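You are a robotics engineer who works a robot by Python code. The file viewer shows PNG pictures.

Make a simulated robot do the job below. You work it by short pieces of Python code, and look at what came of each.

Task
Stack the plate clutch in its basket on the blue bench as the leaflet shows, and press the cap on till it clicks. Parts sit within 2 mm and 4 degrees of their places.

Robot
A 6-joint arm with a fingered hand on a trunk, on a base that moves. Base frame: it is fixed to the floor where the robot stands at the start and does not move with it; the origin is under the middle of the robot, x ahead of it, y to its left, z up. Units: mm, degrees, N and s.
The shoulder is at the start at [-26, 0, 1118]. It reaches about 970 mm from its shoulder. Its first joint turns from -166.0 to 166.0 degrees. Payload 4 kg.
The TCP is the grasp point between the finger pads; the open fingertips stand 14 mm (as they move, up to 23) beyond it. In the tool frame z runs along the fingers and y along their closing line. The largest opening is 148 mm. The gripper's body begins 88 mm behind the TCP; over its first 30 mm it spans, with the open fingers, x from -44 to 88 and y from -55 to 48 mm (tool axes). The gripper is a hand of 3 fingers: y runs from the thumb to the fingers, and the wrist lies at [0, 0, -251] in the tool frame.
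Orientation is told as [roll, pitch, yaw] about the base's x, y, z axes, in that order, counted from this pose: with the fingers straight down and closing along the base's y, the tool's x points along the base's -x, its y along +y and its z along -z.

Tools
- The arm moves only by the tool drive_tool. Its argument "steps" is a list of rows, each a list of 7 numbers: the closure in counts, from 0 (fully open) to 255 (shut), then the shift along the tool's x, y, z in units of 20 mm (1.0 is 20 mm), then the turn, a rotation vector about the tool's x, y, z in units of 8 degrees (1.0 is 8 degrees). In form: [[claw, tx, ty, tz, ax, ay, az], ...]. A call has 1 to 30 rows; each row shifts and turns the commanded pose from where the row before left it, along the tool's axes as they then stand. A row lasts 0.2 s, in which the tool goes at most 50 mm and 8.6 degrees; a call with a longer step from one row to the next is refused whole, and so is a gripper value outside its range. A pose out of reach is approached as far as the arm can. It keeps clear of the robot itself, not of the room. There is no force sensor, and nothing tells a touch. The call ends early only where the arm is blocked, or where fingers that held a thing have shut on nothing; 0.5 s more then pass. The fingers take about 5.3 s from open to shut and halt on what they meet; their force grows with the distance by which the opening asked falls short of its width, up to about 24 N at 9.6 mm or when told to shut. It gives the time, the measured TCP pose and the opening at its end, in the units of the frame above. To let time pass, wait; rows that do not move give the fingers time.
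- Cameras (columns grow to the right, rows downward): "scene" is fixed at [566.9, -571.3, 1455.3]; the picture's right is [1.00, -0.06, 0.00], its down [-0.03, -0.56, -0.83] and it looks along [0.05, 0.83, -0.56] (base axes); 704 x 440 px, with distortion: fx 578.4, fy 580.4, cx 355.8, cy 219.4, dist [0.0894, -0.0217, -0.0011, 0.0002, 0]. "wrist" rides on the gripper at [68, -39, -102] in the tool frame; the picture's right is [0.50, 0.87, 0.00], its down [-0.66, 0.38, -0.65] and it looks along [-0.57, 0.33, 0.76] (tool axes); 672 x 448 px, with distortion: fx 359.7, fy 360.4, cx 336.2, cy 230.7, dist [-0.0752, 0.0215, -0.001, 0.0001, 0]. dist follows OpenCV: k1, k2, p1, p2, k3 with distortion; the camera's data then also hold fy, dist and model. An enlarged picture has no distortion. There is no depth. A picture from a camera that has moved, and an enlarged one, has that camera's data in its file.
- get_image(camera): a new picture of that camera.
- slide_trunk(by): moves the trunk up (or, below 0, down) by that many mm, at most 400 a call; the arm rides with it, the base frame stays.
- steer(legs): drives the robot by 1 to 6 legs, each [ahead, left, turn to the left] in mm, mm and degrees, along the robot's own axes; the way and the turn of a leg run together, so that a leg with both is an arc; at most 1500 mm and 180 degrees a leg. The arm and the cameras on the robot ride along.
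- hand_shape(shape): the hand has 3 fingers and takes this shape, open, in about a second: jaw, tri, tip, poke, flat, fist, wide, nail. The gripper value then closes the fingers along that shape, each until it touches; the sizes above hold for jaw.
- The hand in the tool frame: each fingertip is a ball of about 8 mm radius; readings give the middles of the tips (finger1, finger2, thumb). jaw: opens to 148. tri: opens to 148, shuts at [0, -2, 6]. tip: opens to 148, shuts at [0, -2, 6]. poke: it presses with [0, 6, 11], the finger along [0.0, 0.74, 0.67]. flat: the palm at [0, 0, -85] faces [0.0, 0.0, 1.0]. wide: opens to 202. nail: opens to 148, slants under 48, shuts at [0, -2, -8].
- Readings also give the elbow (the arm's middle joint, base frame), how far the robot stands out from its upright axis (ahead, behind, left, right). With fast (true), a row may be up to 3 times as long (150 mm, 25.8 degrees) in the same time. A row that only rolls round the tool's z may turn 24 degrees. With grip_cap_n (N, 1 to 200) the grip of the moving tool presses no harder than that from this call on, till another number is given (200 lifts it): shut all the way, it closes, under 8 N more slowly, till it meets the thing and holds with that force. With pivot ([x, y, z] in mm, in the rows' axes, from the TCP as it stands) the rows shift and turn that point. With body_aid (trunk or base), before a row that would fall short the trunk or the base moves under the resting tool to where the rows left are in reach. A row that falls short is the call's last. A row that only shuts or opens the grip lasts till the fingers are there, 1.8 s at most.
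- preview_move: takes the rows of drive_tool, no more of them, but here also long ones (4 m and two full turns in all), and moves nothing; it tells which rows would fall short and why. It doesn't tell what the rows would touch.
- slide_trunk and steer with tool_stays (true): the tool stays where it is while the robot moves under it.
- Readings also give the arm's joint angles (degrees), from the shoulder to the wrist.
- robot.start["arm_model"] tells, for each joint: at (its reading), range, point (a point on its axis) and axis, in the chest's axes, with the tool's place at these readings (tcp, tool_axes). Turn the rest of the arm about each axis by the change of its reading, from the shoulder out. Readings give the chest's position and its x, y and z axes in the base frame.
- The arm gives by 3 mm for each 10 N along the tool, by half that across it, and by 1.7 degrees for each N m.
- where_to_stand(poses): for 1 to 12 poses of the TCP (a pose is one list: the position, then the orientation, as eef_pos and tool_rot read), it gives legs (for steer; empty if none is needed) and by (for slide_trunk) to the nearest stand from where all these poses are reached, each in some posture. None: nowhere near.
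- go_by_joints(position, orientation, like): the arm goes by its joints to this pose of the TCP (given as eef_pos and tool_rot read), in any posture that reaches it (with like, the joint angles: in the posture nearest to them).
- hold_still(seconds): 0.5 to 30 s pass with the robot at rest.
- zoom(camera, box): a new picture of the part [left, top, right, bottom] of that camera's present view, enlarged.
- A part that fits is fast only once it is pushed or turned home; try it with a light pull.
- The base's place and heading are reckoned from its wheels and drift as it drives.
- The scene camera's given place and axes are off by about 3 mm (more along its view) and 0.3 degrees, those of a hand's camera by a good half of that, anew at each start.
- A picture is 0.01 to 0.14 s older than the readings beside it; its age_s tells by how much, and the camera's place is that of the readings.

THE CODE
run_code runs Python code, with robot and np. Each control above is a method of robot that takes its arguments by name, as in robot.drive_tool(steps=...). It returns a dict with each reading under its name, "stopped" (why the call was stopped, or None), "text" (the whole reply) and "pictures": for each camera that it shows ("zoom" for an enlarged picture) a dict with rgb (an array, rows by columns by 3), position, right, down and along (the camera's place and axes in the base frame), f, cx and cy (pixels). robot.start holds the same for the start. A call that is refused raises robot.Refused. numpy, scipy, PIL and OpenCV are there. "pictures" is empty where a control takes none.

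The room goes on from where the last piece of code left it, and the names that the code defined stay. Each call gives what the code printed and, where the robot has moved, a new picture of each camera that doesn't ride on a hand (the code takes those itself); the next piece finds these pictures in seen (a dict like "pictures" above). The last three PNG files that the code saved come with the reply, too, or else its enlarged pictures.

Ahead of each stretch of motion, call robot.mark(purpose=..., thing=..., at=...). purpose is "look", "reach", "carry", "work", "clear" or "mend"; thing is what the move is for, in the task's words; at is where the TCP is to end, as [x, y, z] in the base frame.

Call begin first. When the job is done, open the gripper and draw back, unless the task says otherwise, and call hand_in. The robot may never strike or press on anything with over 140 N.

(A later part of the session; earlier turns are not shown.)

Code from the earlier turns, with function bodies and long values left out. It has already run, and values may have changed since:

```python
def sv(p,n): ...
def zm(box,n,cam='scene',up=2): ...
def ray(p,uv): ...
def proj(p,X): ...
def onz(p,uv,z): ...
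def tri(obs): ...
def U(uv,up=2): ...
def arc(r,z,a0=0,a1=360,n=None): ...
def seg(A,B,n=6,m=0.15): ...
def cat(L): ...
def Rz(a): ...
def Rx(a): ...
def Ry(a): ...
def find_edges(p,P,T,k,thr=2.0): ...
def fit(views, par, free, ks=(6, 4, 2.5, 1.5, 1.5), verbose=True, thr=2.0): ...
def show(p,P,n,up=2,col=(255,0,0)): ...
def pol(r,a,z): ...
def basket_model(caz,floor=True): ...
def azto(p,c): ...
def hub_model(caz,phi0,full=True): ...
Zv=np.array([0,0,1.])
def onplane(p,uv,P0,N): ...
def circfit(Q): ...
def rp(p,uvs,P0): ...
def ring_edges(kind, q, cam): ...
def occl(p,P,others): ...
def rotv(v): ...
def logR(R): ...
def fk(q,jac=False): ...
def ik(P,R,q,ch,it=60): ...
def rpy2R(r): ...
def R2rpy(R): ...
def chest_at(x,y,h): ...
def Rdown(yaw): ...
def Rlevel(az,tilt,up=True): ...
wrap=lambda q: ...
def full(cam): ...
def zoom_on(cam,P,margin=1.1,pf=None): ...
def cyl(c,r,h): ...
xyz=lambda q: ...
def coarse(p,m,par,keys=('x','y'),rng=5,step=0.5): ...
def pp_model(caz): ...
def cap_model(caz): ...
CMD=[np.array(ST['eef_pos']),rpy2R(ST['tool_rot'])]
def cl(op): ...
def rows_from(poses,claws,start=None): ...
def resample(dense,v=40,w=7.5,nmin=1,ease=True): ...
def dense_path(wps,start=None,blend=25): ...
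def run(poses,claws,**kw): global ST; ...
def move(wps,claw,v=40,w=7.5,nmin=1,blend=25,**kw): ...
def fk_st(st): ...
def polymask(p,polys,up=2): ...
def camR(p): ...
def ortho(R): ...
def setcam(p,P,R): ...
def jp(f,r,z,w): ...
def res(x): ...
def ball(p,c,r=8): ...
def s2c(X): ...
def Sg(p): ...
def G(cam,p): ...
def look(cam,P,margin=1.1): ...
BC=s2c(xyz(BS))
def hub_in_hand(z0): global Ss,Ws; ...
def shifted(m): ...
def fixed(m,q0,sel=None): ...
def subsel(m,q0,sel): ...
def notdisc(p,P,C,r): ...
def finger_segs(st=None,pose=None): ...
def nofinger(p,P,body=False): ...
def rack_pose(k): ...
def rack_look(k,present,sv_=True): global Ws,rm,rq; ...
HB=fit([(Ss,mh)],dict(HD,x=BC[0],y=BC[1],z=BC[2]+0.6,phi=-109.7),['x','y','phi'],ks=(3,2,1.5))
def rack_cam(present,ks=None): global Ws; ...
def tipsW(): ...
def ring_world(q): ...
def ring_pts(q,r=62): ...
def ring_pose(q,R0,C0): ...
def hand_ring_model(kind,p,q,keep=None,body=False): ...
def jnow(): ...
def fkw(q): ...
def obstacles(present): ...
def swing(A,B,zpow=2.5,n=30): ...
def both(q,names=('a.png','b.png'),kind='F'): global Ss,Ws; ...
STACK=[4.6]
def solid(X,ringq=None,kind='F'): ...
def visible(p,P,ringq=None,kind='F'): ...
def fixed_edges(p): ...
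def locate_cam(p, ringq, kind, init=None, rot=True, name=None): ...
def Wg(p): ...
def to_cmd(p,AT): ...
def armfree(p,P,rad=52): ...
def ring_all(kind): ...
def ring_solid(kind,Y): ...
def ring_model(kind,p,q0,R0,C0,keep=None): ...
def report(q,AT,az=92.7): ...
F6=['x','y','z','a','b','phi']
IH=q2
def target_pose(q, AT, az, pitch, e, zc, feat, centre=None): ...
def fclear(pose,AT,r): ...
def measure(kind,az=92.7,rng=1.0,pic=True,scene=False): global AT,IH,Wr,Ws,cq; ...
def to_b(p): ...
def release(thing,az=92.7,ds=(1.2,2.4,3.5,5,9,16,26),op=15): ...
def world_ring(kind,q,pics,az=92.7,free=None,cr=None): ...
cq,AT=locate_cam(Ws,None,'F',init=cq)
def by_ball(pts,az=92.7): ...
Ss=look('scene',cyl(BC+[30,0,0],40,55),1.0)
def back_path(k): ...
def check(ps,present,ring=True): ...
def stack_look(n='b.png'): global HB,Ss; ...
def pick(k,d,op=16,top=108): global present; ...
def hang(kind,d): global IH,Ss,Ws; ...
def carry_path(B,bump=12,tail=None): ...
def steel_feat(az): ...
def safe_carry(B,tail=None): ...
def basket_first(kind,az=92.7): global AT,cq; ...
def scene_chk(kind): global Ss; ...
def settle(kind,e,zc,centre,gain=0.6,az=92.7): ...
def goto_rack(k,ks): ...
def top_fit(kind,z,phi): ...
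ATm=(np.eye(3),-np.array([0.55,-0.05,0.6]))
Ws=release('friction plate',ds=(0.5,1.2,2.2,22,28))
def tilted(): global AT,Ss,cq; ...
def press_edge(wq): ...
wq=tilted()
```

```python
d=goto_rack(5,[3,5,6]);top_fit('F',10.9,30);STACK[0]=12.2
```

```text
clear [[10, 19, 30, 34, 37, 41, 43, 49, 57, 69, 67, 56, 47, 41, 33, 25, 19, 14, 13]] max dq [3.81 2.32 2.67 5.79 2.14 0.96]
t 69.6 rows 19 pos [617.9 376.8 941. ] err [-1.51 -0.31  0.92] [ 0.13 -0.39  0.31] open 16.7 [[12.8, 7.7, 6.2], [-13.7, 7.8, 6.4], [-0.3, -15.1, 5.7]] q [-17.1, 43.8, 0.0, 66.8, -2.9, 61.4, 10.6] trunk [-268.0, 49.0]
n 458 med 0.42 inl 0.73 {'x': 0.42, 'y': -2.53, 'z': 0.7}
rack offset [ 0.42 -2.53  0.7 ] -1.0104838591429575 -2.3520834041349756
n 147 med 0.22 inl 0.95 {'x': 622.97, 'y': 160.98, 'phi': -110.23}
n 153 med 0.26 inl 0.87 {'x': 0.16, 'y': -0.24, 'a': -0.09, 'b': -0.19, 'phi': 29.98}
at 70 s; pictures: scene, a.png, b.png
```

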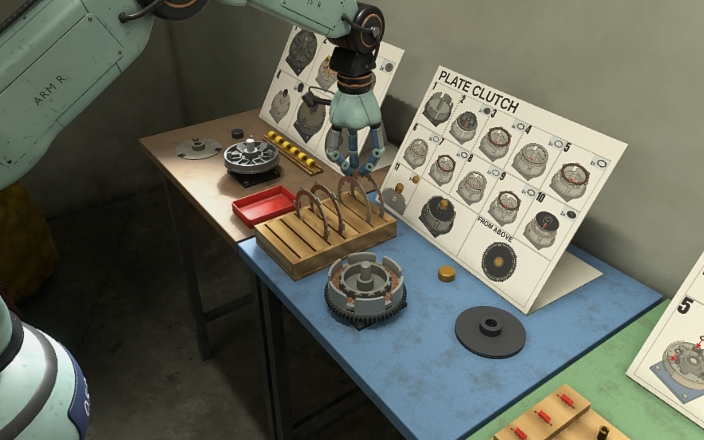

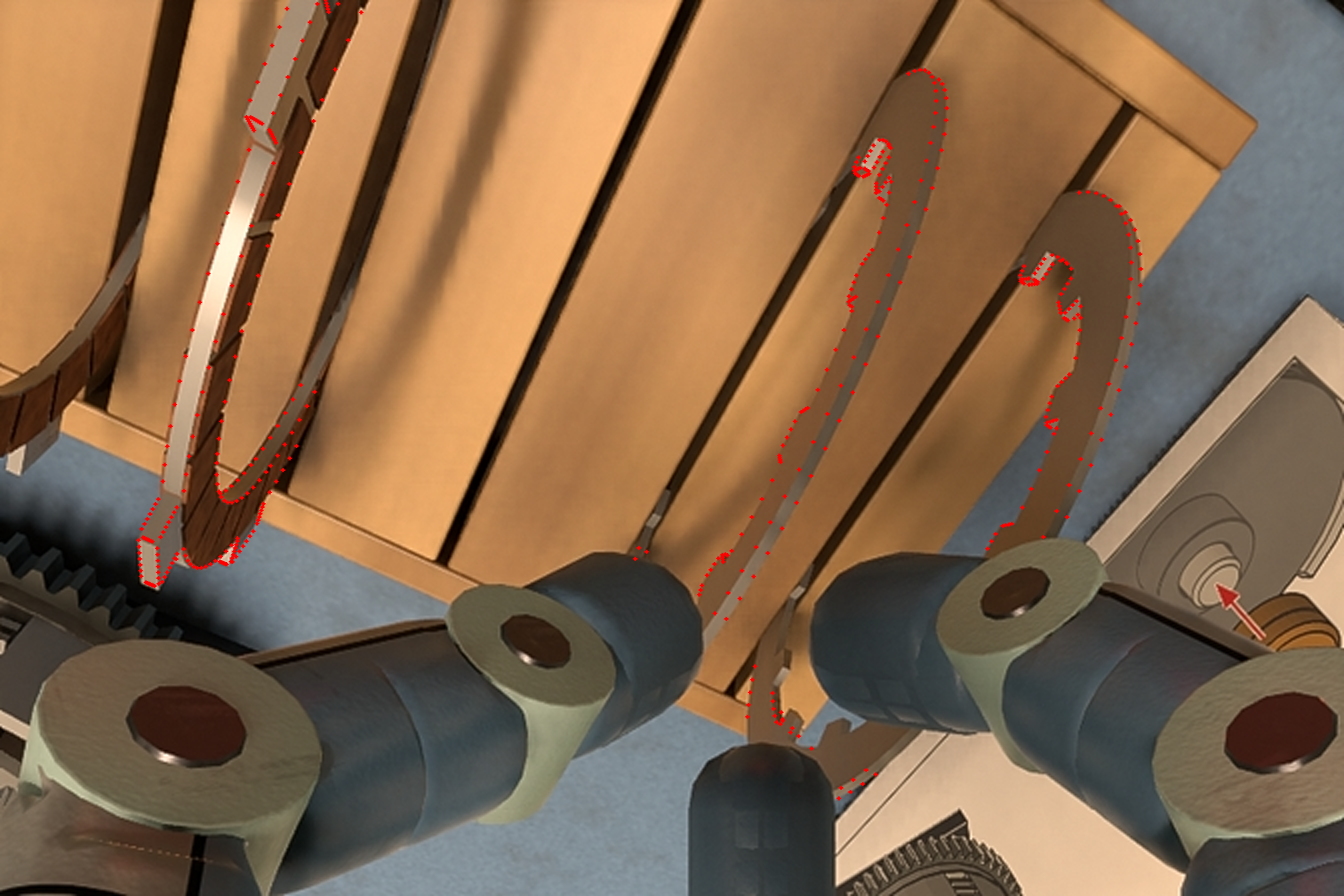

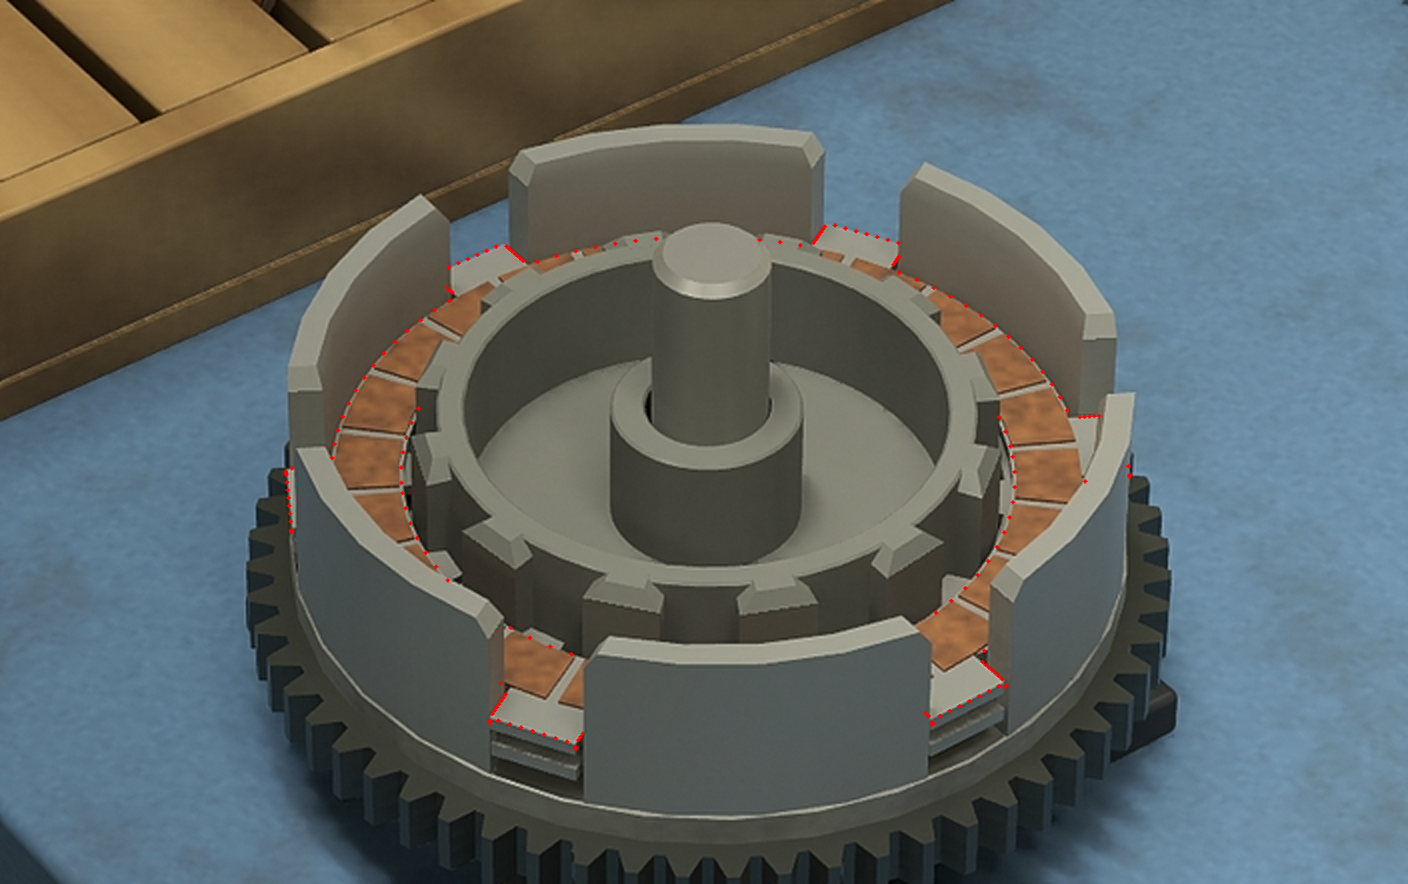

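```python
pick(5,d-Zv*0.2,op=16,top=122);hang('S',d)
IH['b']-=2.9;IH['x']-=1.2
HC=np.r_[HB['x'],HB['y'],BC[2]];sf=steel_feat(92.7)
def carry_in(pitch,e,feat,centre,zc=52):
    B=target_pose(IH,ATm,92.7,pitch,e,72,feat,centre);E=target_pose(IH,ATm,92.7,pitch,e,zc,feat,centre)
    ps=safe_carry(B);ps[-1]=(B[0]-Zv*3,B[1])
    run(ps+[(B[0]+(E[0]-B[0])*0.65,B[1]),E],255)
carry_in(20,3.2,sf,HC)
basket_first('S');scene_chk('S')
```

```text
t 72.1 rows 7 pos [617.6 376.3 914.7] err [-0.75 -0.55  0.33] [ 0.02 -0.22  0.31] open 1.5 [[5.1, 2.4, 4.8], [-5.8, 3.5, 4.8], [-0.1, -7.8, 4.6]] q [-17.0, 45.5, 0.0, 68.0, -3.0, 58.5, 10.7] trunk [-268.0, 49.0]
t 73.8 rows 6 pos [ 617.8  375.6 1036. ] err [-0.55 -1.25 -0.37] [ 0.05 -0.44  0.22] open 1.5 [[5.1, 2.4, 4.8], [-5.8, 3.5, 4.8], [-0.1, -7.8, 4.6]] q [-17.3, 38.4, 0.0, 60.8, -2.7, 72.9, 10.2] trunk [-268.0, 49.0]
n 385 med 0.16 inl 0.94 {'x': 1.03, 'z': -1.84, 'a': 0.64, 'b': -0.3, 'phi': -8.13}
n 242 med 0.27 inl 0.85 {'x': 6.09, 'y': 1.49, 'z': 0.1}
clear [[41, 44, 32, 23, 19, 20, 24, 28, 31, 33, 35, 36, 38, 40, 44, 49, 35, 28], [96, 99, 103, 105, 108, 112, 116, 121, 126, 126, 114, 101, 88, 74, 61, 46, 36, 34]] max dq [3.41 2.86 3.37 5.46 1.42 1.57]
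t 78.1 rows 20 pos [624.5 113.6 896.4] err [ 0.21 -2.05  2.12] [ 0.1  -0.07  0.1 ] open 1.5 [[5.1, 2.4, 4.8], [-5.8, 3.5, 4.8], [-0.1, -7.8, 4.6]] q [32.9, 52.7, 0.0, 99.6, 76.1, 82.0, 20.7] trunk [-268.0, 49.0]
n 214 med 0.33 inl 0.77 {'x': 1.23, 'y': 0.94, 'z': -0.08, 'rx': -0.15, 'ry': -0.01, 'rz': -0.01}
n 269 med 0.14 inl 0.96 {'x': 1.69, 'y': 0.42, 'z': -1.19, 'a': 0.63, 'b': -1.89, 'phi': -8.41}
n 218 med 0.33 inl 0.77 {'x': 1.23, 'y': 0.94, 'z': -0.07, 'rx': -0.14, 'ry': -0.0, 'rz': -0.0}
centre(far,left,z) [ 5.41  2.26 51.62] pitch 18.54 roll -0.01 yaw 24.49
at 78 s; pictures: scene, a.png, b.png
```

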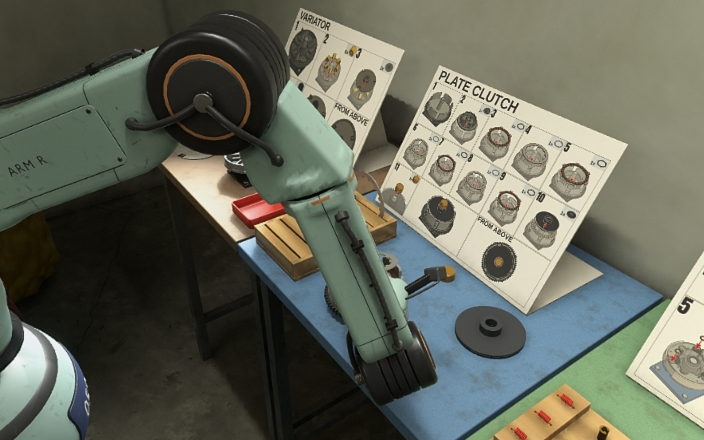

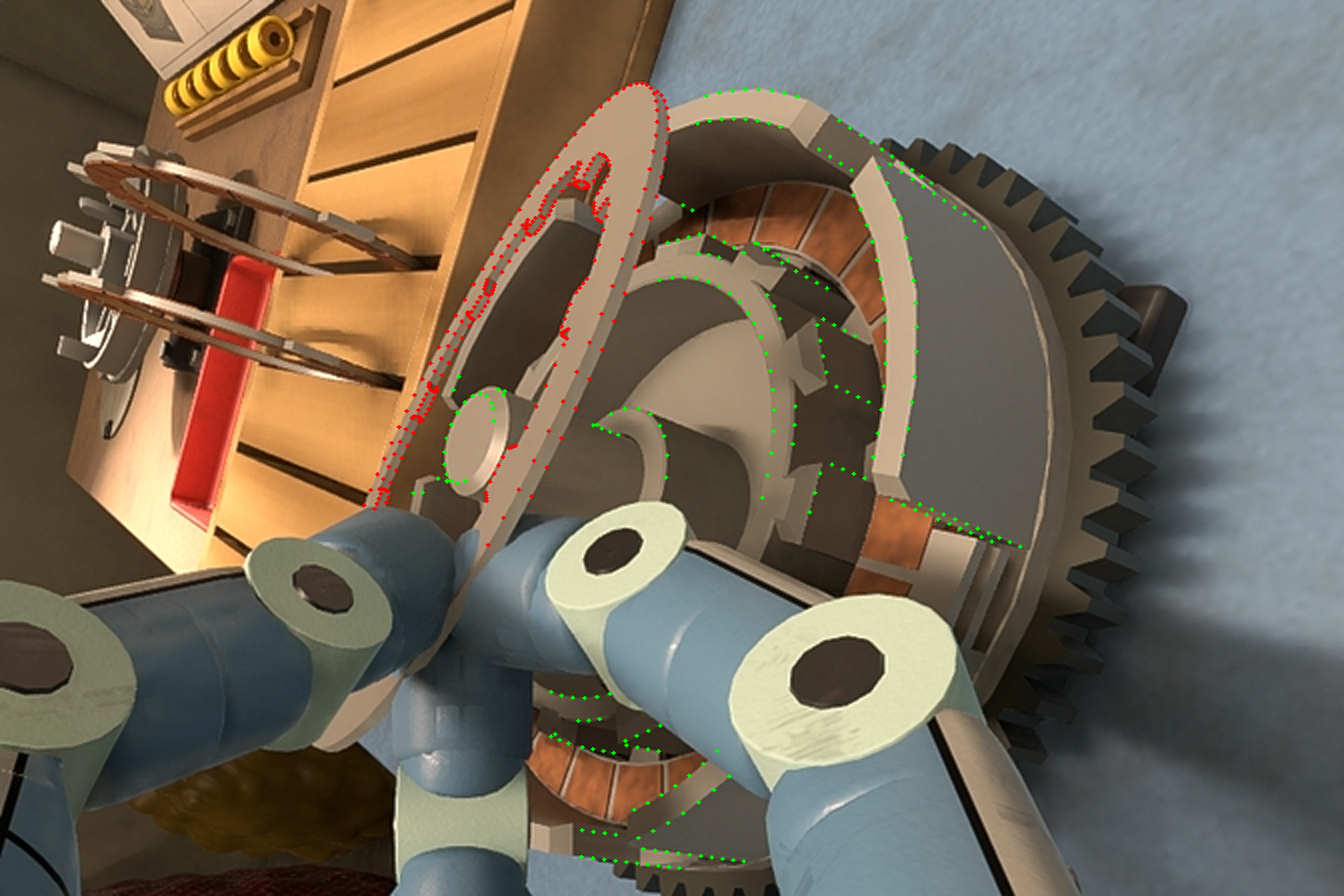

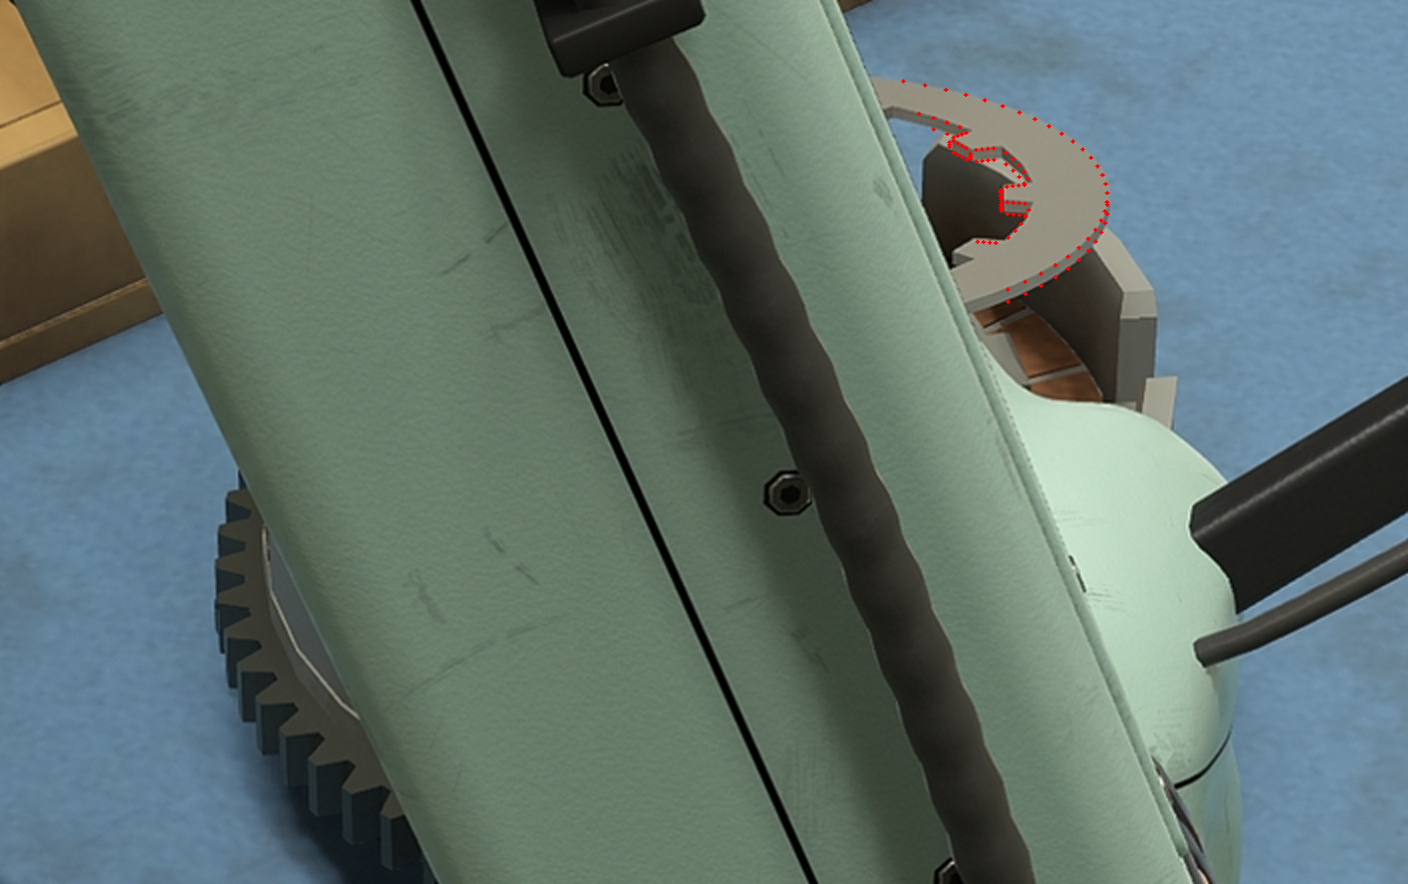

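```python
def hang(kind,d):
    global IH,Ws,Ss
    IH=dict(x=2.3,y=0,z=-0.6,a=0.5,b=-3 if kind=='F' else -0.6,phi=30.6 if kind=='F' else -8.1,L=50)
    Ws=look('wrist',ring_pts(IH),1.1);Ss=look('scene',ring_pts(IH),1.2);Ss['position']=Ss['position']+d
    q=coarse(Ss,hand_ring_model(kind,Ss,IH),IH,('x','z','b'),3,0.5)
    q=fit([(Ss,hand_ring_model(kind,Ss,q))],q,['x','z','a','b','phi'],ks=(4,3,2,1.5))
    IH.update(a=q['a'],b=q['b'],phi=q['phi'])
    m=hand_ring_model(kind,Ws,IH);IH=coarse(Ws,m,IH,('y','z'),2.5,0.25)
    IH=fit([(Ws,m)],IH,['y','z','a','b'],ks=(3,2),verbose=False);IH=fit([(Ws,m)],IH,F6,ks=(2,1.5))
    assert abs(IH['x']-2.3)<3 and abs(IH['y'])<3.5 and -7<IH['b']<3
run([target_pose(IH,ATm,92.7,19.5,3.1,z,sf,HC) for z in (50.5,46,41.5)],255)
measure('S',pic=False)
print(fclear(target_pose(IH,AT,92.7,19.5,3,35.5,sf,HC),AT,6))
c=settle('S',3.1,35.5,HC)
assert 1.8<c[0]<5 and abs(c[1])<1.2
Ws=release('steel plate',ds=(0.3,0.8,1.6,3.5,8,16,26))
```

```text
t 79.1 rows 3 pos [625.5 112.5 886.9] err [-0.29 -0.26  1.32] [ 0.11 -0.06 -0.07] open 1.5 [[5.1, 2.4, 4.8], [-5.8, 3.5, 4.8], [-0.1, -7.8, 4.6]] q [33.0, 53.6, 0.0, 98.7, 75.6, 81.3, 20.8] trunk [-268.0, 49.0]
n 228 med 0.16 inl 0.97 {'x': 1.79, 'y': 0.49, 'z': -1.15, 'a': 0.62, 'b': -1.89, 'phi': -8.46}
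n 237 med 0.28 inl 0.83 {'x': 0.25, 'y': 0.77, 'z': 0.07, 'rx': 0.01, 'ry': -0.06, 'rz': 0.19}
centre(far,left,z) [ 2.36  0.08 42.09] pitch 19.51 roll -0.13 yaw 24.54
2.830290058226275
t 79.8 rows 2 pos [626.8 112.4 879.8] err [ 1.25 -0.9   0.81] [ 0.11 -0.06 -0.07] open 1.5 [[5.1, 2.4, 4.8], [-5.8, 3.5, 4.8], [-0.1, -7.8, 4.6]] q [32.8, 54.5, 0.0, 98.2, 75.9, 81.1, 20.4] trunk [-268.0, 49.0]
n 206 med 0.14 inl 0.94 {'x': 1.83, 'y': 0.44, 'z': -1.14, 'a': 0.6, 'b': -1.91, 'phi': -8.33}
n 263 med 0.28 inl 0.86 {'x': 0.04, 'y': 0.38, 'z': 0.5, 'rx': 0.02, 'ry': -0.06, 'rz': 0.17}
centre(far,left,z) [ 3.24  0.12 35.08] pitch 19.54 roll -0.14 yaw 24.68
t 82.3 rows 7 pos [626.1  88.  878.8] err [-0.68  0.67 -0.19] [ 0.11 -0.06 -0.17] open 15.4 [[12.8, 8.4, 6.0], [-13.0, 8.2, 5.5], [0.0, -15.0, 5.2]] q [35.5, 55.1, 0.0, 97.1, 73.4, 82.4, 20.5] trunk [-268.0, 49.0]
at 82 s; pictures: scene, a.png
```

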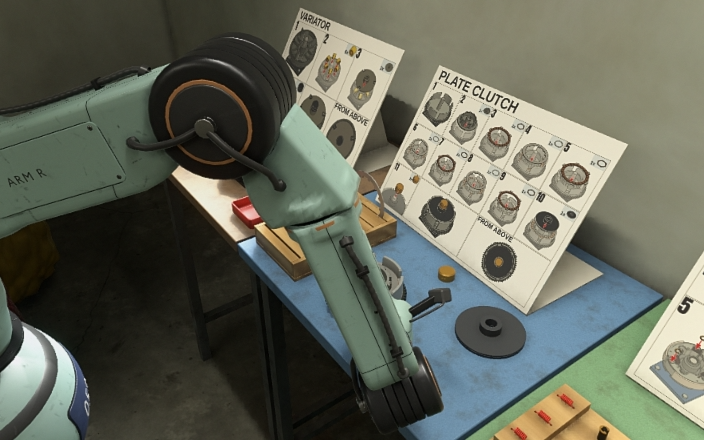

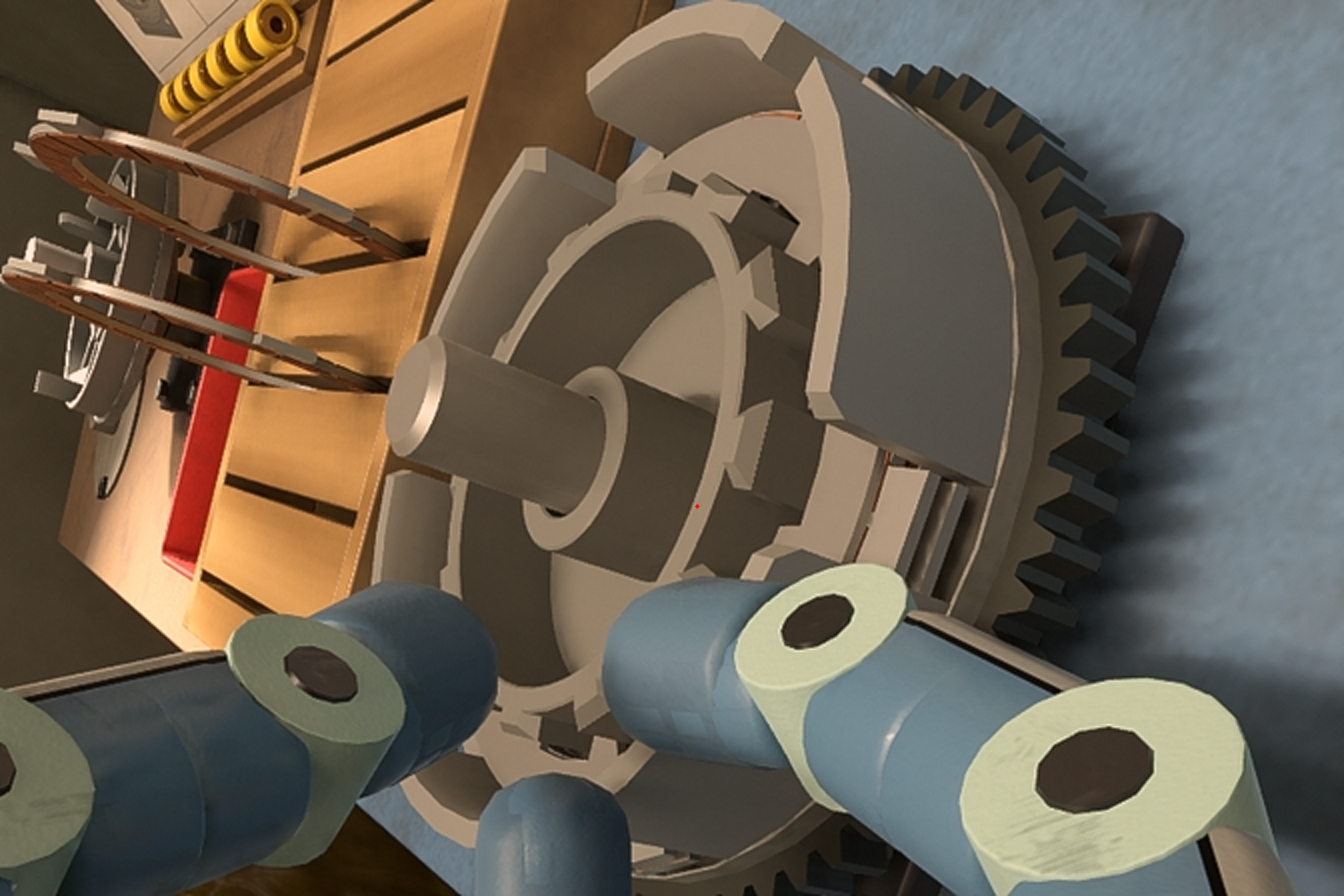

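```python
d=goto_rack(2,[2,3,6]);top_fit('S',13.1,sf);STACK[0]=13.8
```

```text
clear [[12, 23, 35, 43, 44, 49, 53, 57, 62, 70, 62, 48, 37, 28, 20, 14, 10, 8]] max dq [4.36 2.59 1.36 6.37 2.84 1.76]
t 86.4 rows 18 pos [537.1 325.  943. ] err [-1.39 -0.26 -0.29] [-0.11 -0.19  0.21] open 19.3 [[14.5, 9.2, 5.7], [-15.1, 9.6, 6.4], [-0.4, -17.8, 5.8]] q [-18.7, 30.0, 0.0, 93.2, -3.7, 49.1, 13.1] trunk [-268.0, 49.0]
n 473 med 0.43 inl 0.73 {'x': 0.18, 'y': -1.91, 'z': 0.46}
rack offset [ 0.18 -1.91  0.46] -0.8792322416295472 -1.707557153540014
n 149 med 0.2 inl 0.92 {'x': 622.97, 'y': 160.97, 'phi': -110.3}
n 122 med 0.22 inl 0.84 {'x': 0.88, 'y': -0.65, 'a': 0.04, 'b': -0.31, 'phi': -7.5}
at 86 s; pictures: scene, a.png, b.png
```

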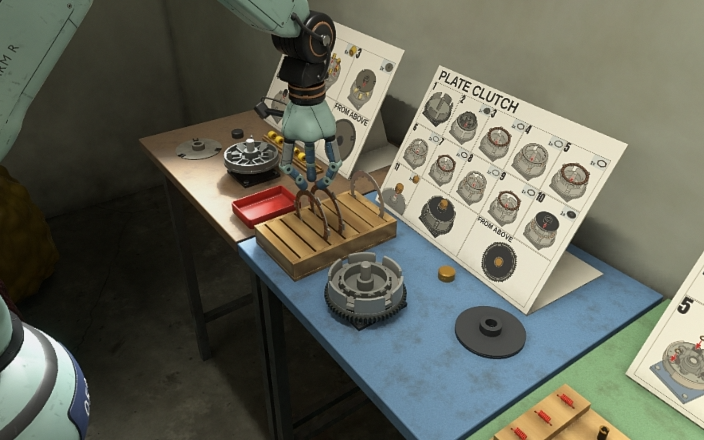

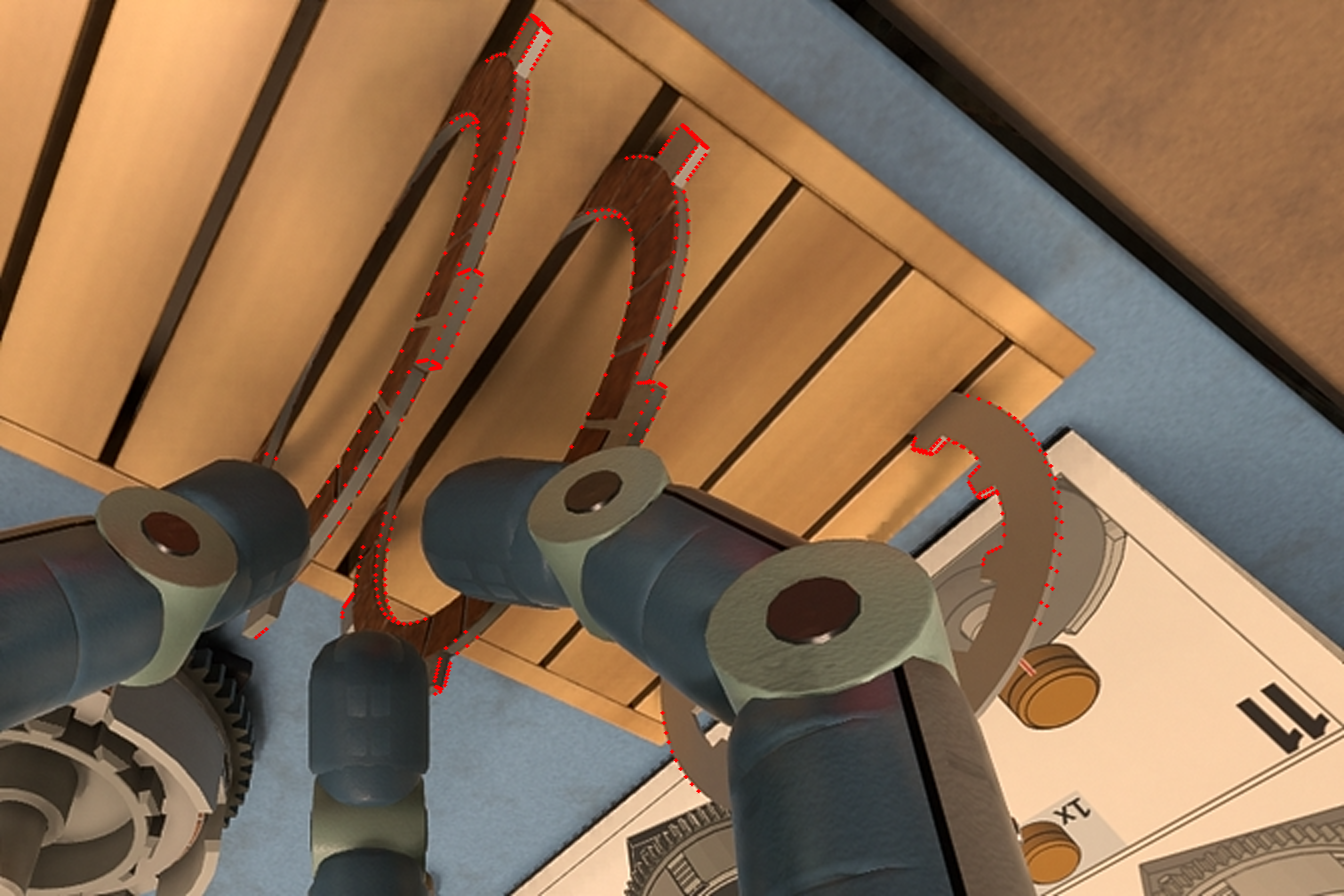

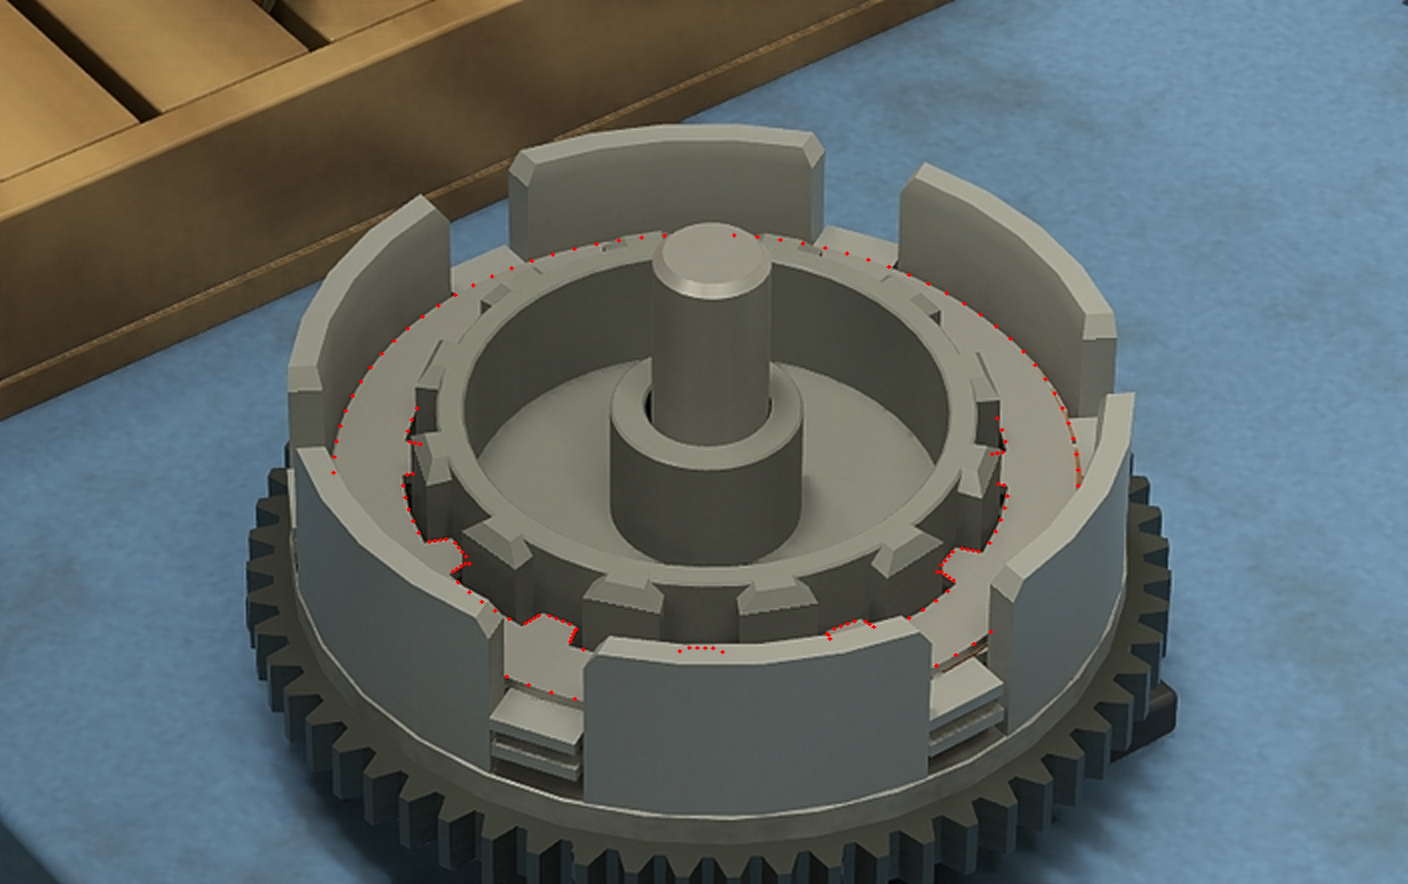

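```python
pick(2,d+Zv*0.3,op=19,top=112);hang('F',d)
IH['b']-=3.3;IH['a']+=0.8;IH['phi']+=0.4
carry_in(19,2.5,30,BC,zc=55)
basket_first('F');scene_chk('F')
```

```text
t 89.0 rows 7 pos [537.5 325.2 918.8] err [ 0.3  -0.42  0.95] [-0.11 -0.19  0.21] open 2.5 [[2.6, 3.7, 5.4], [-2.8, 4.4, 3.3], [-0.6, -9.4, 5.0]] q [-18.6, 32.3, 0.0, 93.9, -3.7, 46.1, 13.4] trunk [-268.0, 49.0]
t 90.7 rows 6 pos [ 536.3  325.1 1029.3] err [-0.9  -0.52 -0.55] [-0.06 -0.28  0.21] open 2.5 [[4.2, 4.3, 3.9], [-2.2, 3.0, 2.8], [-0.6, -9.4, 5.0]] q [-19.2, 23.3, 0.0, 88.9, -3.2, 60.0, 13.0] trunk [-268.0, 49.0]
n 390 med 0.22 inl 0.87 {'x': 1.03, 'z': -0.22, 'a': 0.41, 'b': -4.89, 'phi': 30.47}
n 311 med 0.25 inl 0.77 {'x': 1.47, 'y': -0.49, 'z': -0.76, 'a': 0.37, 'b': -4.6, 'phi': 30.17}
clear [[36, 41, 45, 48, 50, 52, 53, 54, 55, 55, 55, 54, 54, 55, 56, 59, 59, 45, 39], [99, 102, 106, 110, 114, 117, 121, 125, 129, 126, 117, 107, 97, 85, 74, 62, 48, 40, 35]] max dq [3.87 3.28 1.42 5.91 2.36 0.92]
t 95.2 rows 21 pos [627.1 112.6 898.7] err [0.93 0.83 0.89] [ 0.32 -0.65  0.16] open 2.6 [[3.6, 3.1, 3.3], [-2.5, 2.3, 3.0], [-0.1, -9.4, 5.3]] q [33.7, 55.6, 0.0, 97.9, 78.1, 87.3, 19.1] trunk [-268.0, 49.0]
n 227 med 0.36 inl 0.83 {'x': -0.2, 'y': -0.2, 'z': -0.77, 'rx': -0.16, 'ry': 0.52, 'rz': -0.04}
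n 308 med 0.35 inl 0.8 {'x': 1.53, 'y': -0.77, 'z': -0.27, 'a': 3.99, 'b': -8.98, 'phi': 30.99}
n 225 med 0.39 inl 0.8 {'x': -0.23, 'y': -0.2, 'z': -0.68, 'rx': -0.1, 'ry': 0.62, 'rz': -0.02}
centre(far,left,z) [ 2.3  -0.56 55.92] pitch 20.02 roll 3.37 yaw 3.07
at 95 s; pictures: scene, a.png, b.png
```

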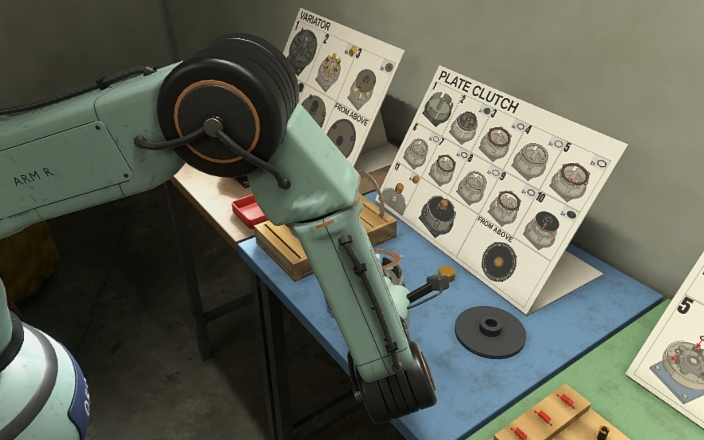

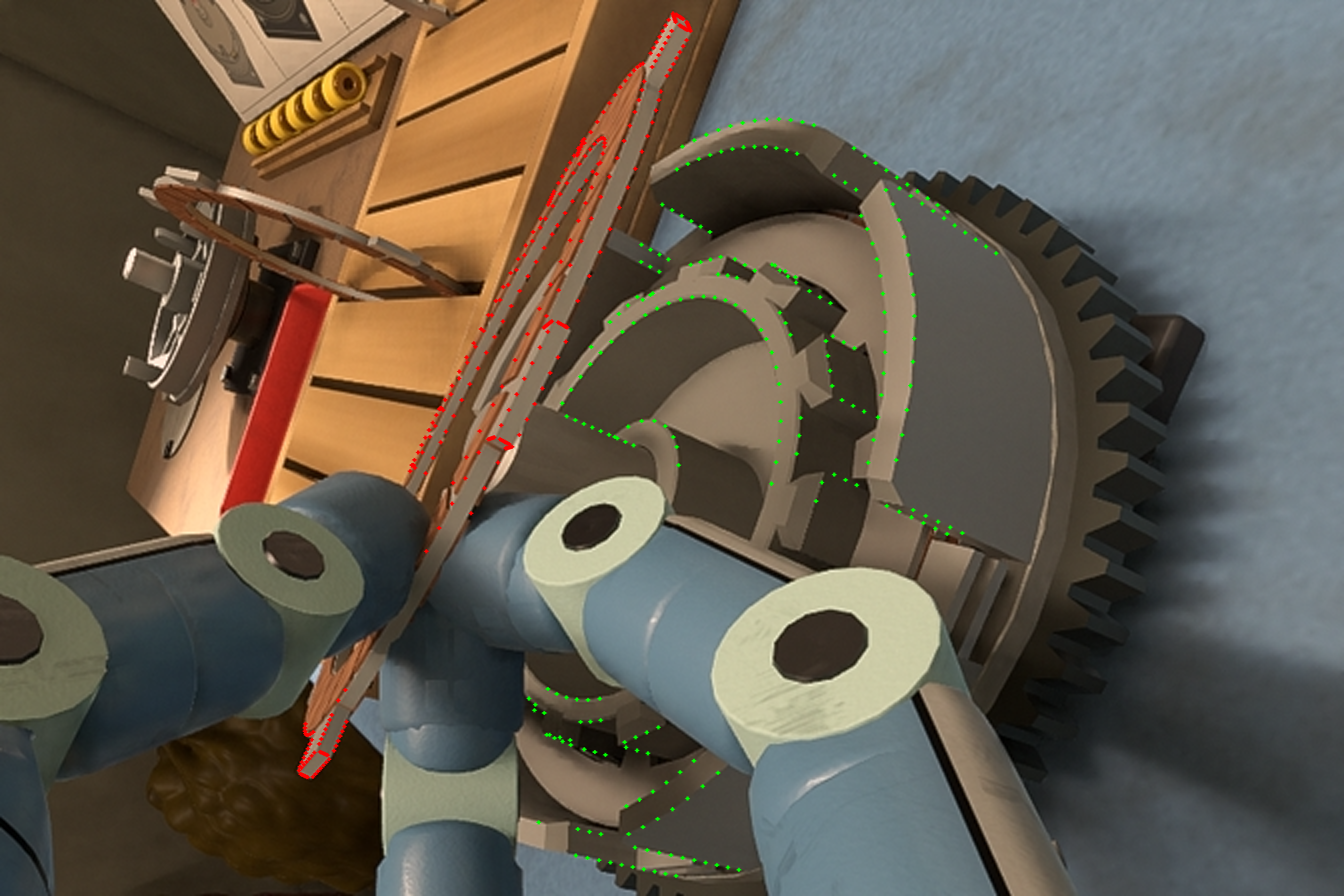

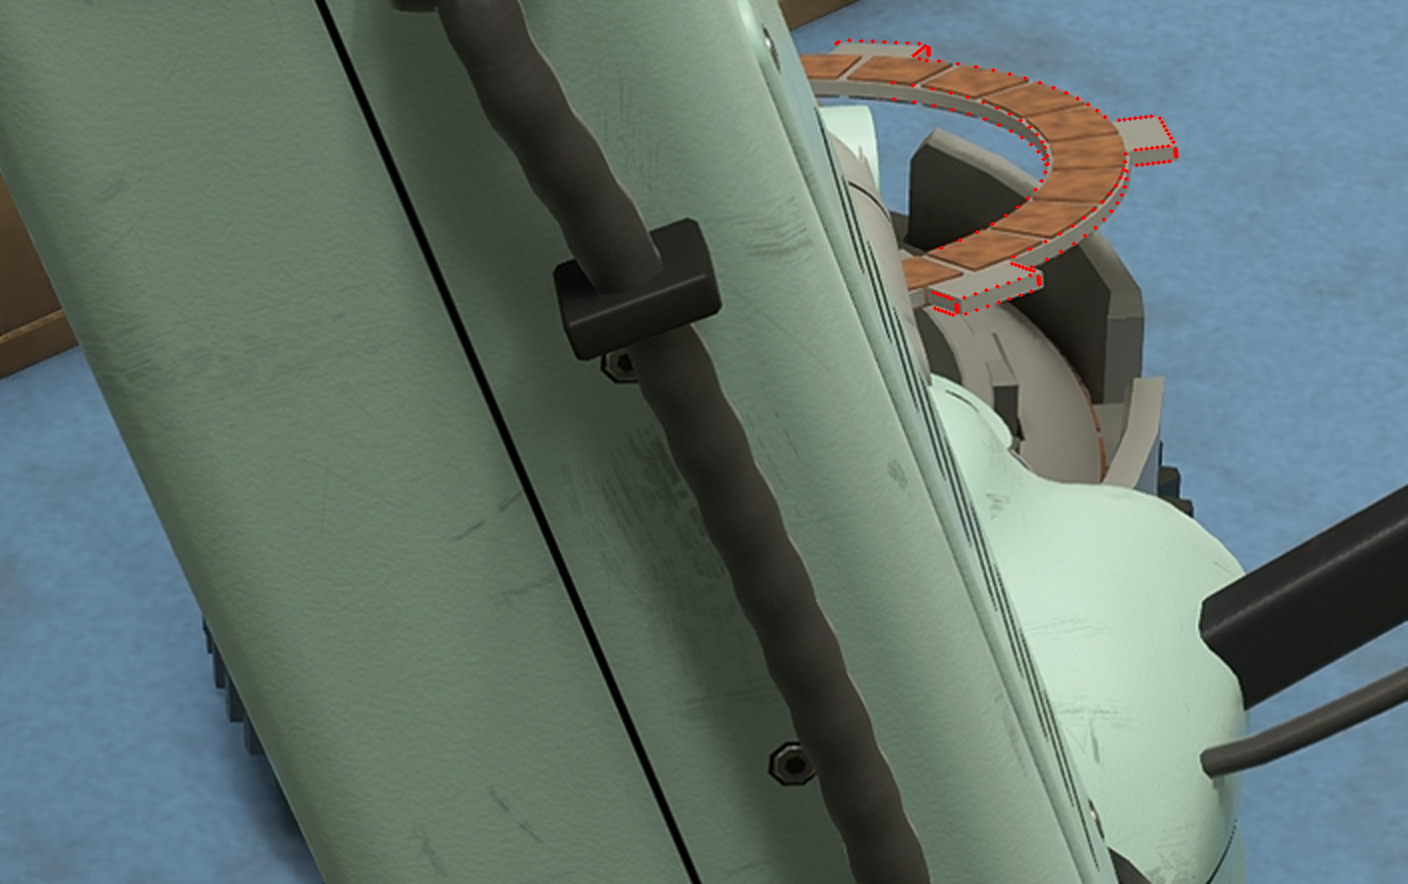

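```python
run([target_pose(dict(IH,a=3.0),ATm,92.7,19.3,2.6,z,29.85) for z in (52,47)],255)
measure('F')
```

```text
t 96.1 rows 2 pos [625.9 111.6 890.6] err [ 0.11 -0.34  1.12] [ 0.03 -0.17  0.11] open 2.6 [[3.6, 3.1, 3.3], [-2.5, 2.3, 3.0], [-0.2, -8.5, 6.4]] q [33.8, 56.9, 0.0, 97.7, 78.9, 87.5, 20.0] trunk [-268.0, 49.0]
n 280 med 0.29 inl 0.78 {'x': 1.6, 'y': -0.92, 'z': -0.36, 'a': 4.53, 'b': -9.21, 'phi': 31.26}
n 219 med 0.36 inl 0.79 {'x': 0.29, 'y': 0.95, 'z': -0.55, 'rx': 0.05, 'ry': 0.13, 'rz': -0.01}
centre(far,left,z) [ 1.47 -0.22 47.89] pitch 19.6 roll 1.63 yaw 2.82
at 96 s; pictures: scene, a.png
```

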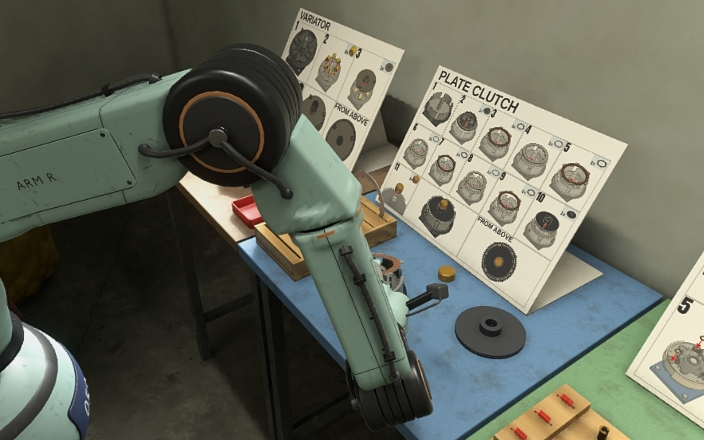

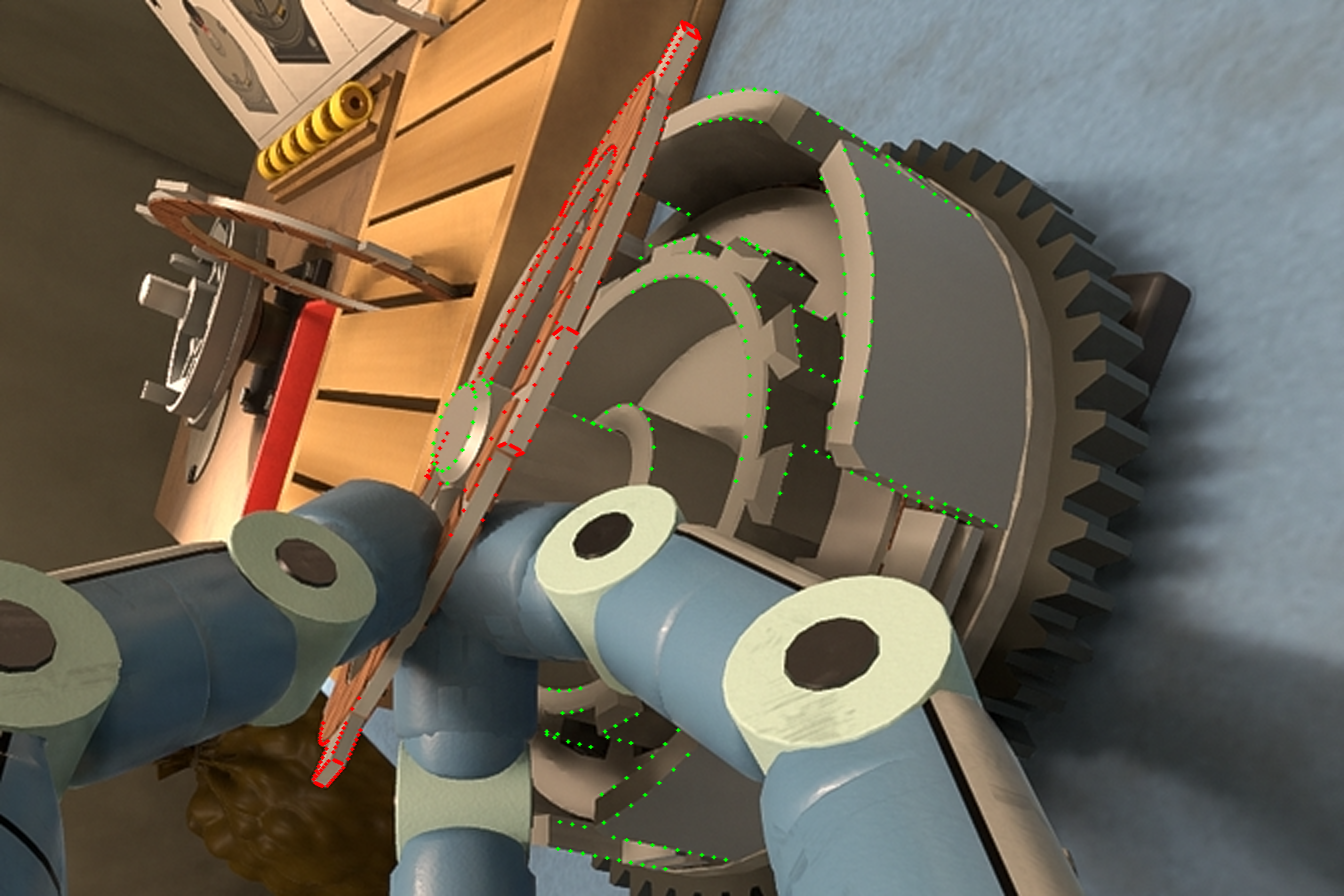

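```python
print([(z,round(fclear((CMD[0]+[0,1,z-47.89],CMD[1]),AT,6),1)) for z in (36,37,38,39)])
c=settle('F',2.7,38,BC,gain=0.8)
assert 1.6<c[0]<4 and abs(c[1])<1.0 and c[2]<39.5
Ws=release('friction plate',ds=(0.5,1.2,2.2,4,9,17,26))
```

```text
[(36, 0.3), (37, 1.3), (38, 2.3), (39, 3.3)]
t 96.9 rows 2 pos [625.6 112.  883.1] err [ 0.03 -0.92  3.51] [ 0.03 -0.17  0.11] open 2.6 [[3.6, 3.1, 3.3], [-2.5, 2.3, 3.0], [-0.2, -8.5, 6.4]] q [33.6, 58.3, 0.0, 97.0, 79.1, 87.3, 19.4] trunk [-268.0, 49.0]
n 267 med 0.31 inl 0.85 {'x': 1.57, 'y': -1.11, 'z': -0.39, 'a': 4.87, 'b': -9.12, 'phi': 31.46}
n 215 med 0.29 inl 0.84 {'x': 0.29, 'y': 0.69, 'z': -0.62, 'rx': 0.03, 'ry': 0.13, 'rz': 0.02}
centre(far,left,z) [ 2.75  0.07 38.12] pitch 19.5 roll 1.96 yaw 3.0
t 99.4 rows 7 pos [628.7  87.  880.7] err [1.91 0.05 1.11] [ 0.03 -0.18  0.01] open 15.9 [[13.3, 6.8, 6.2], [-12.3, 7.2, 5.0], [0.7, -15.6, 6.0]] q [36.3, 59.0, 0.0, 95.4, 76.6, 88.6, 20.1] trunk [-268.0, 49.0]
at 99 s; pictures: scene, a.png
```

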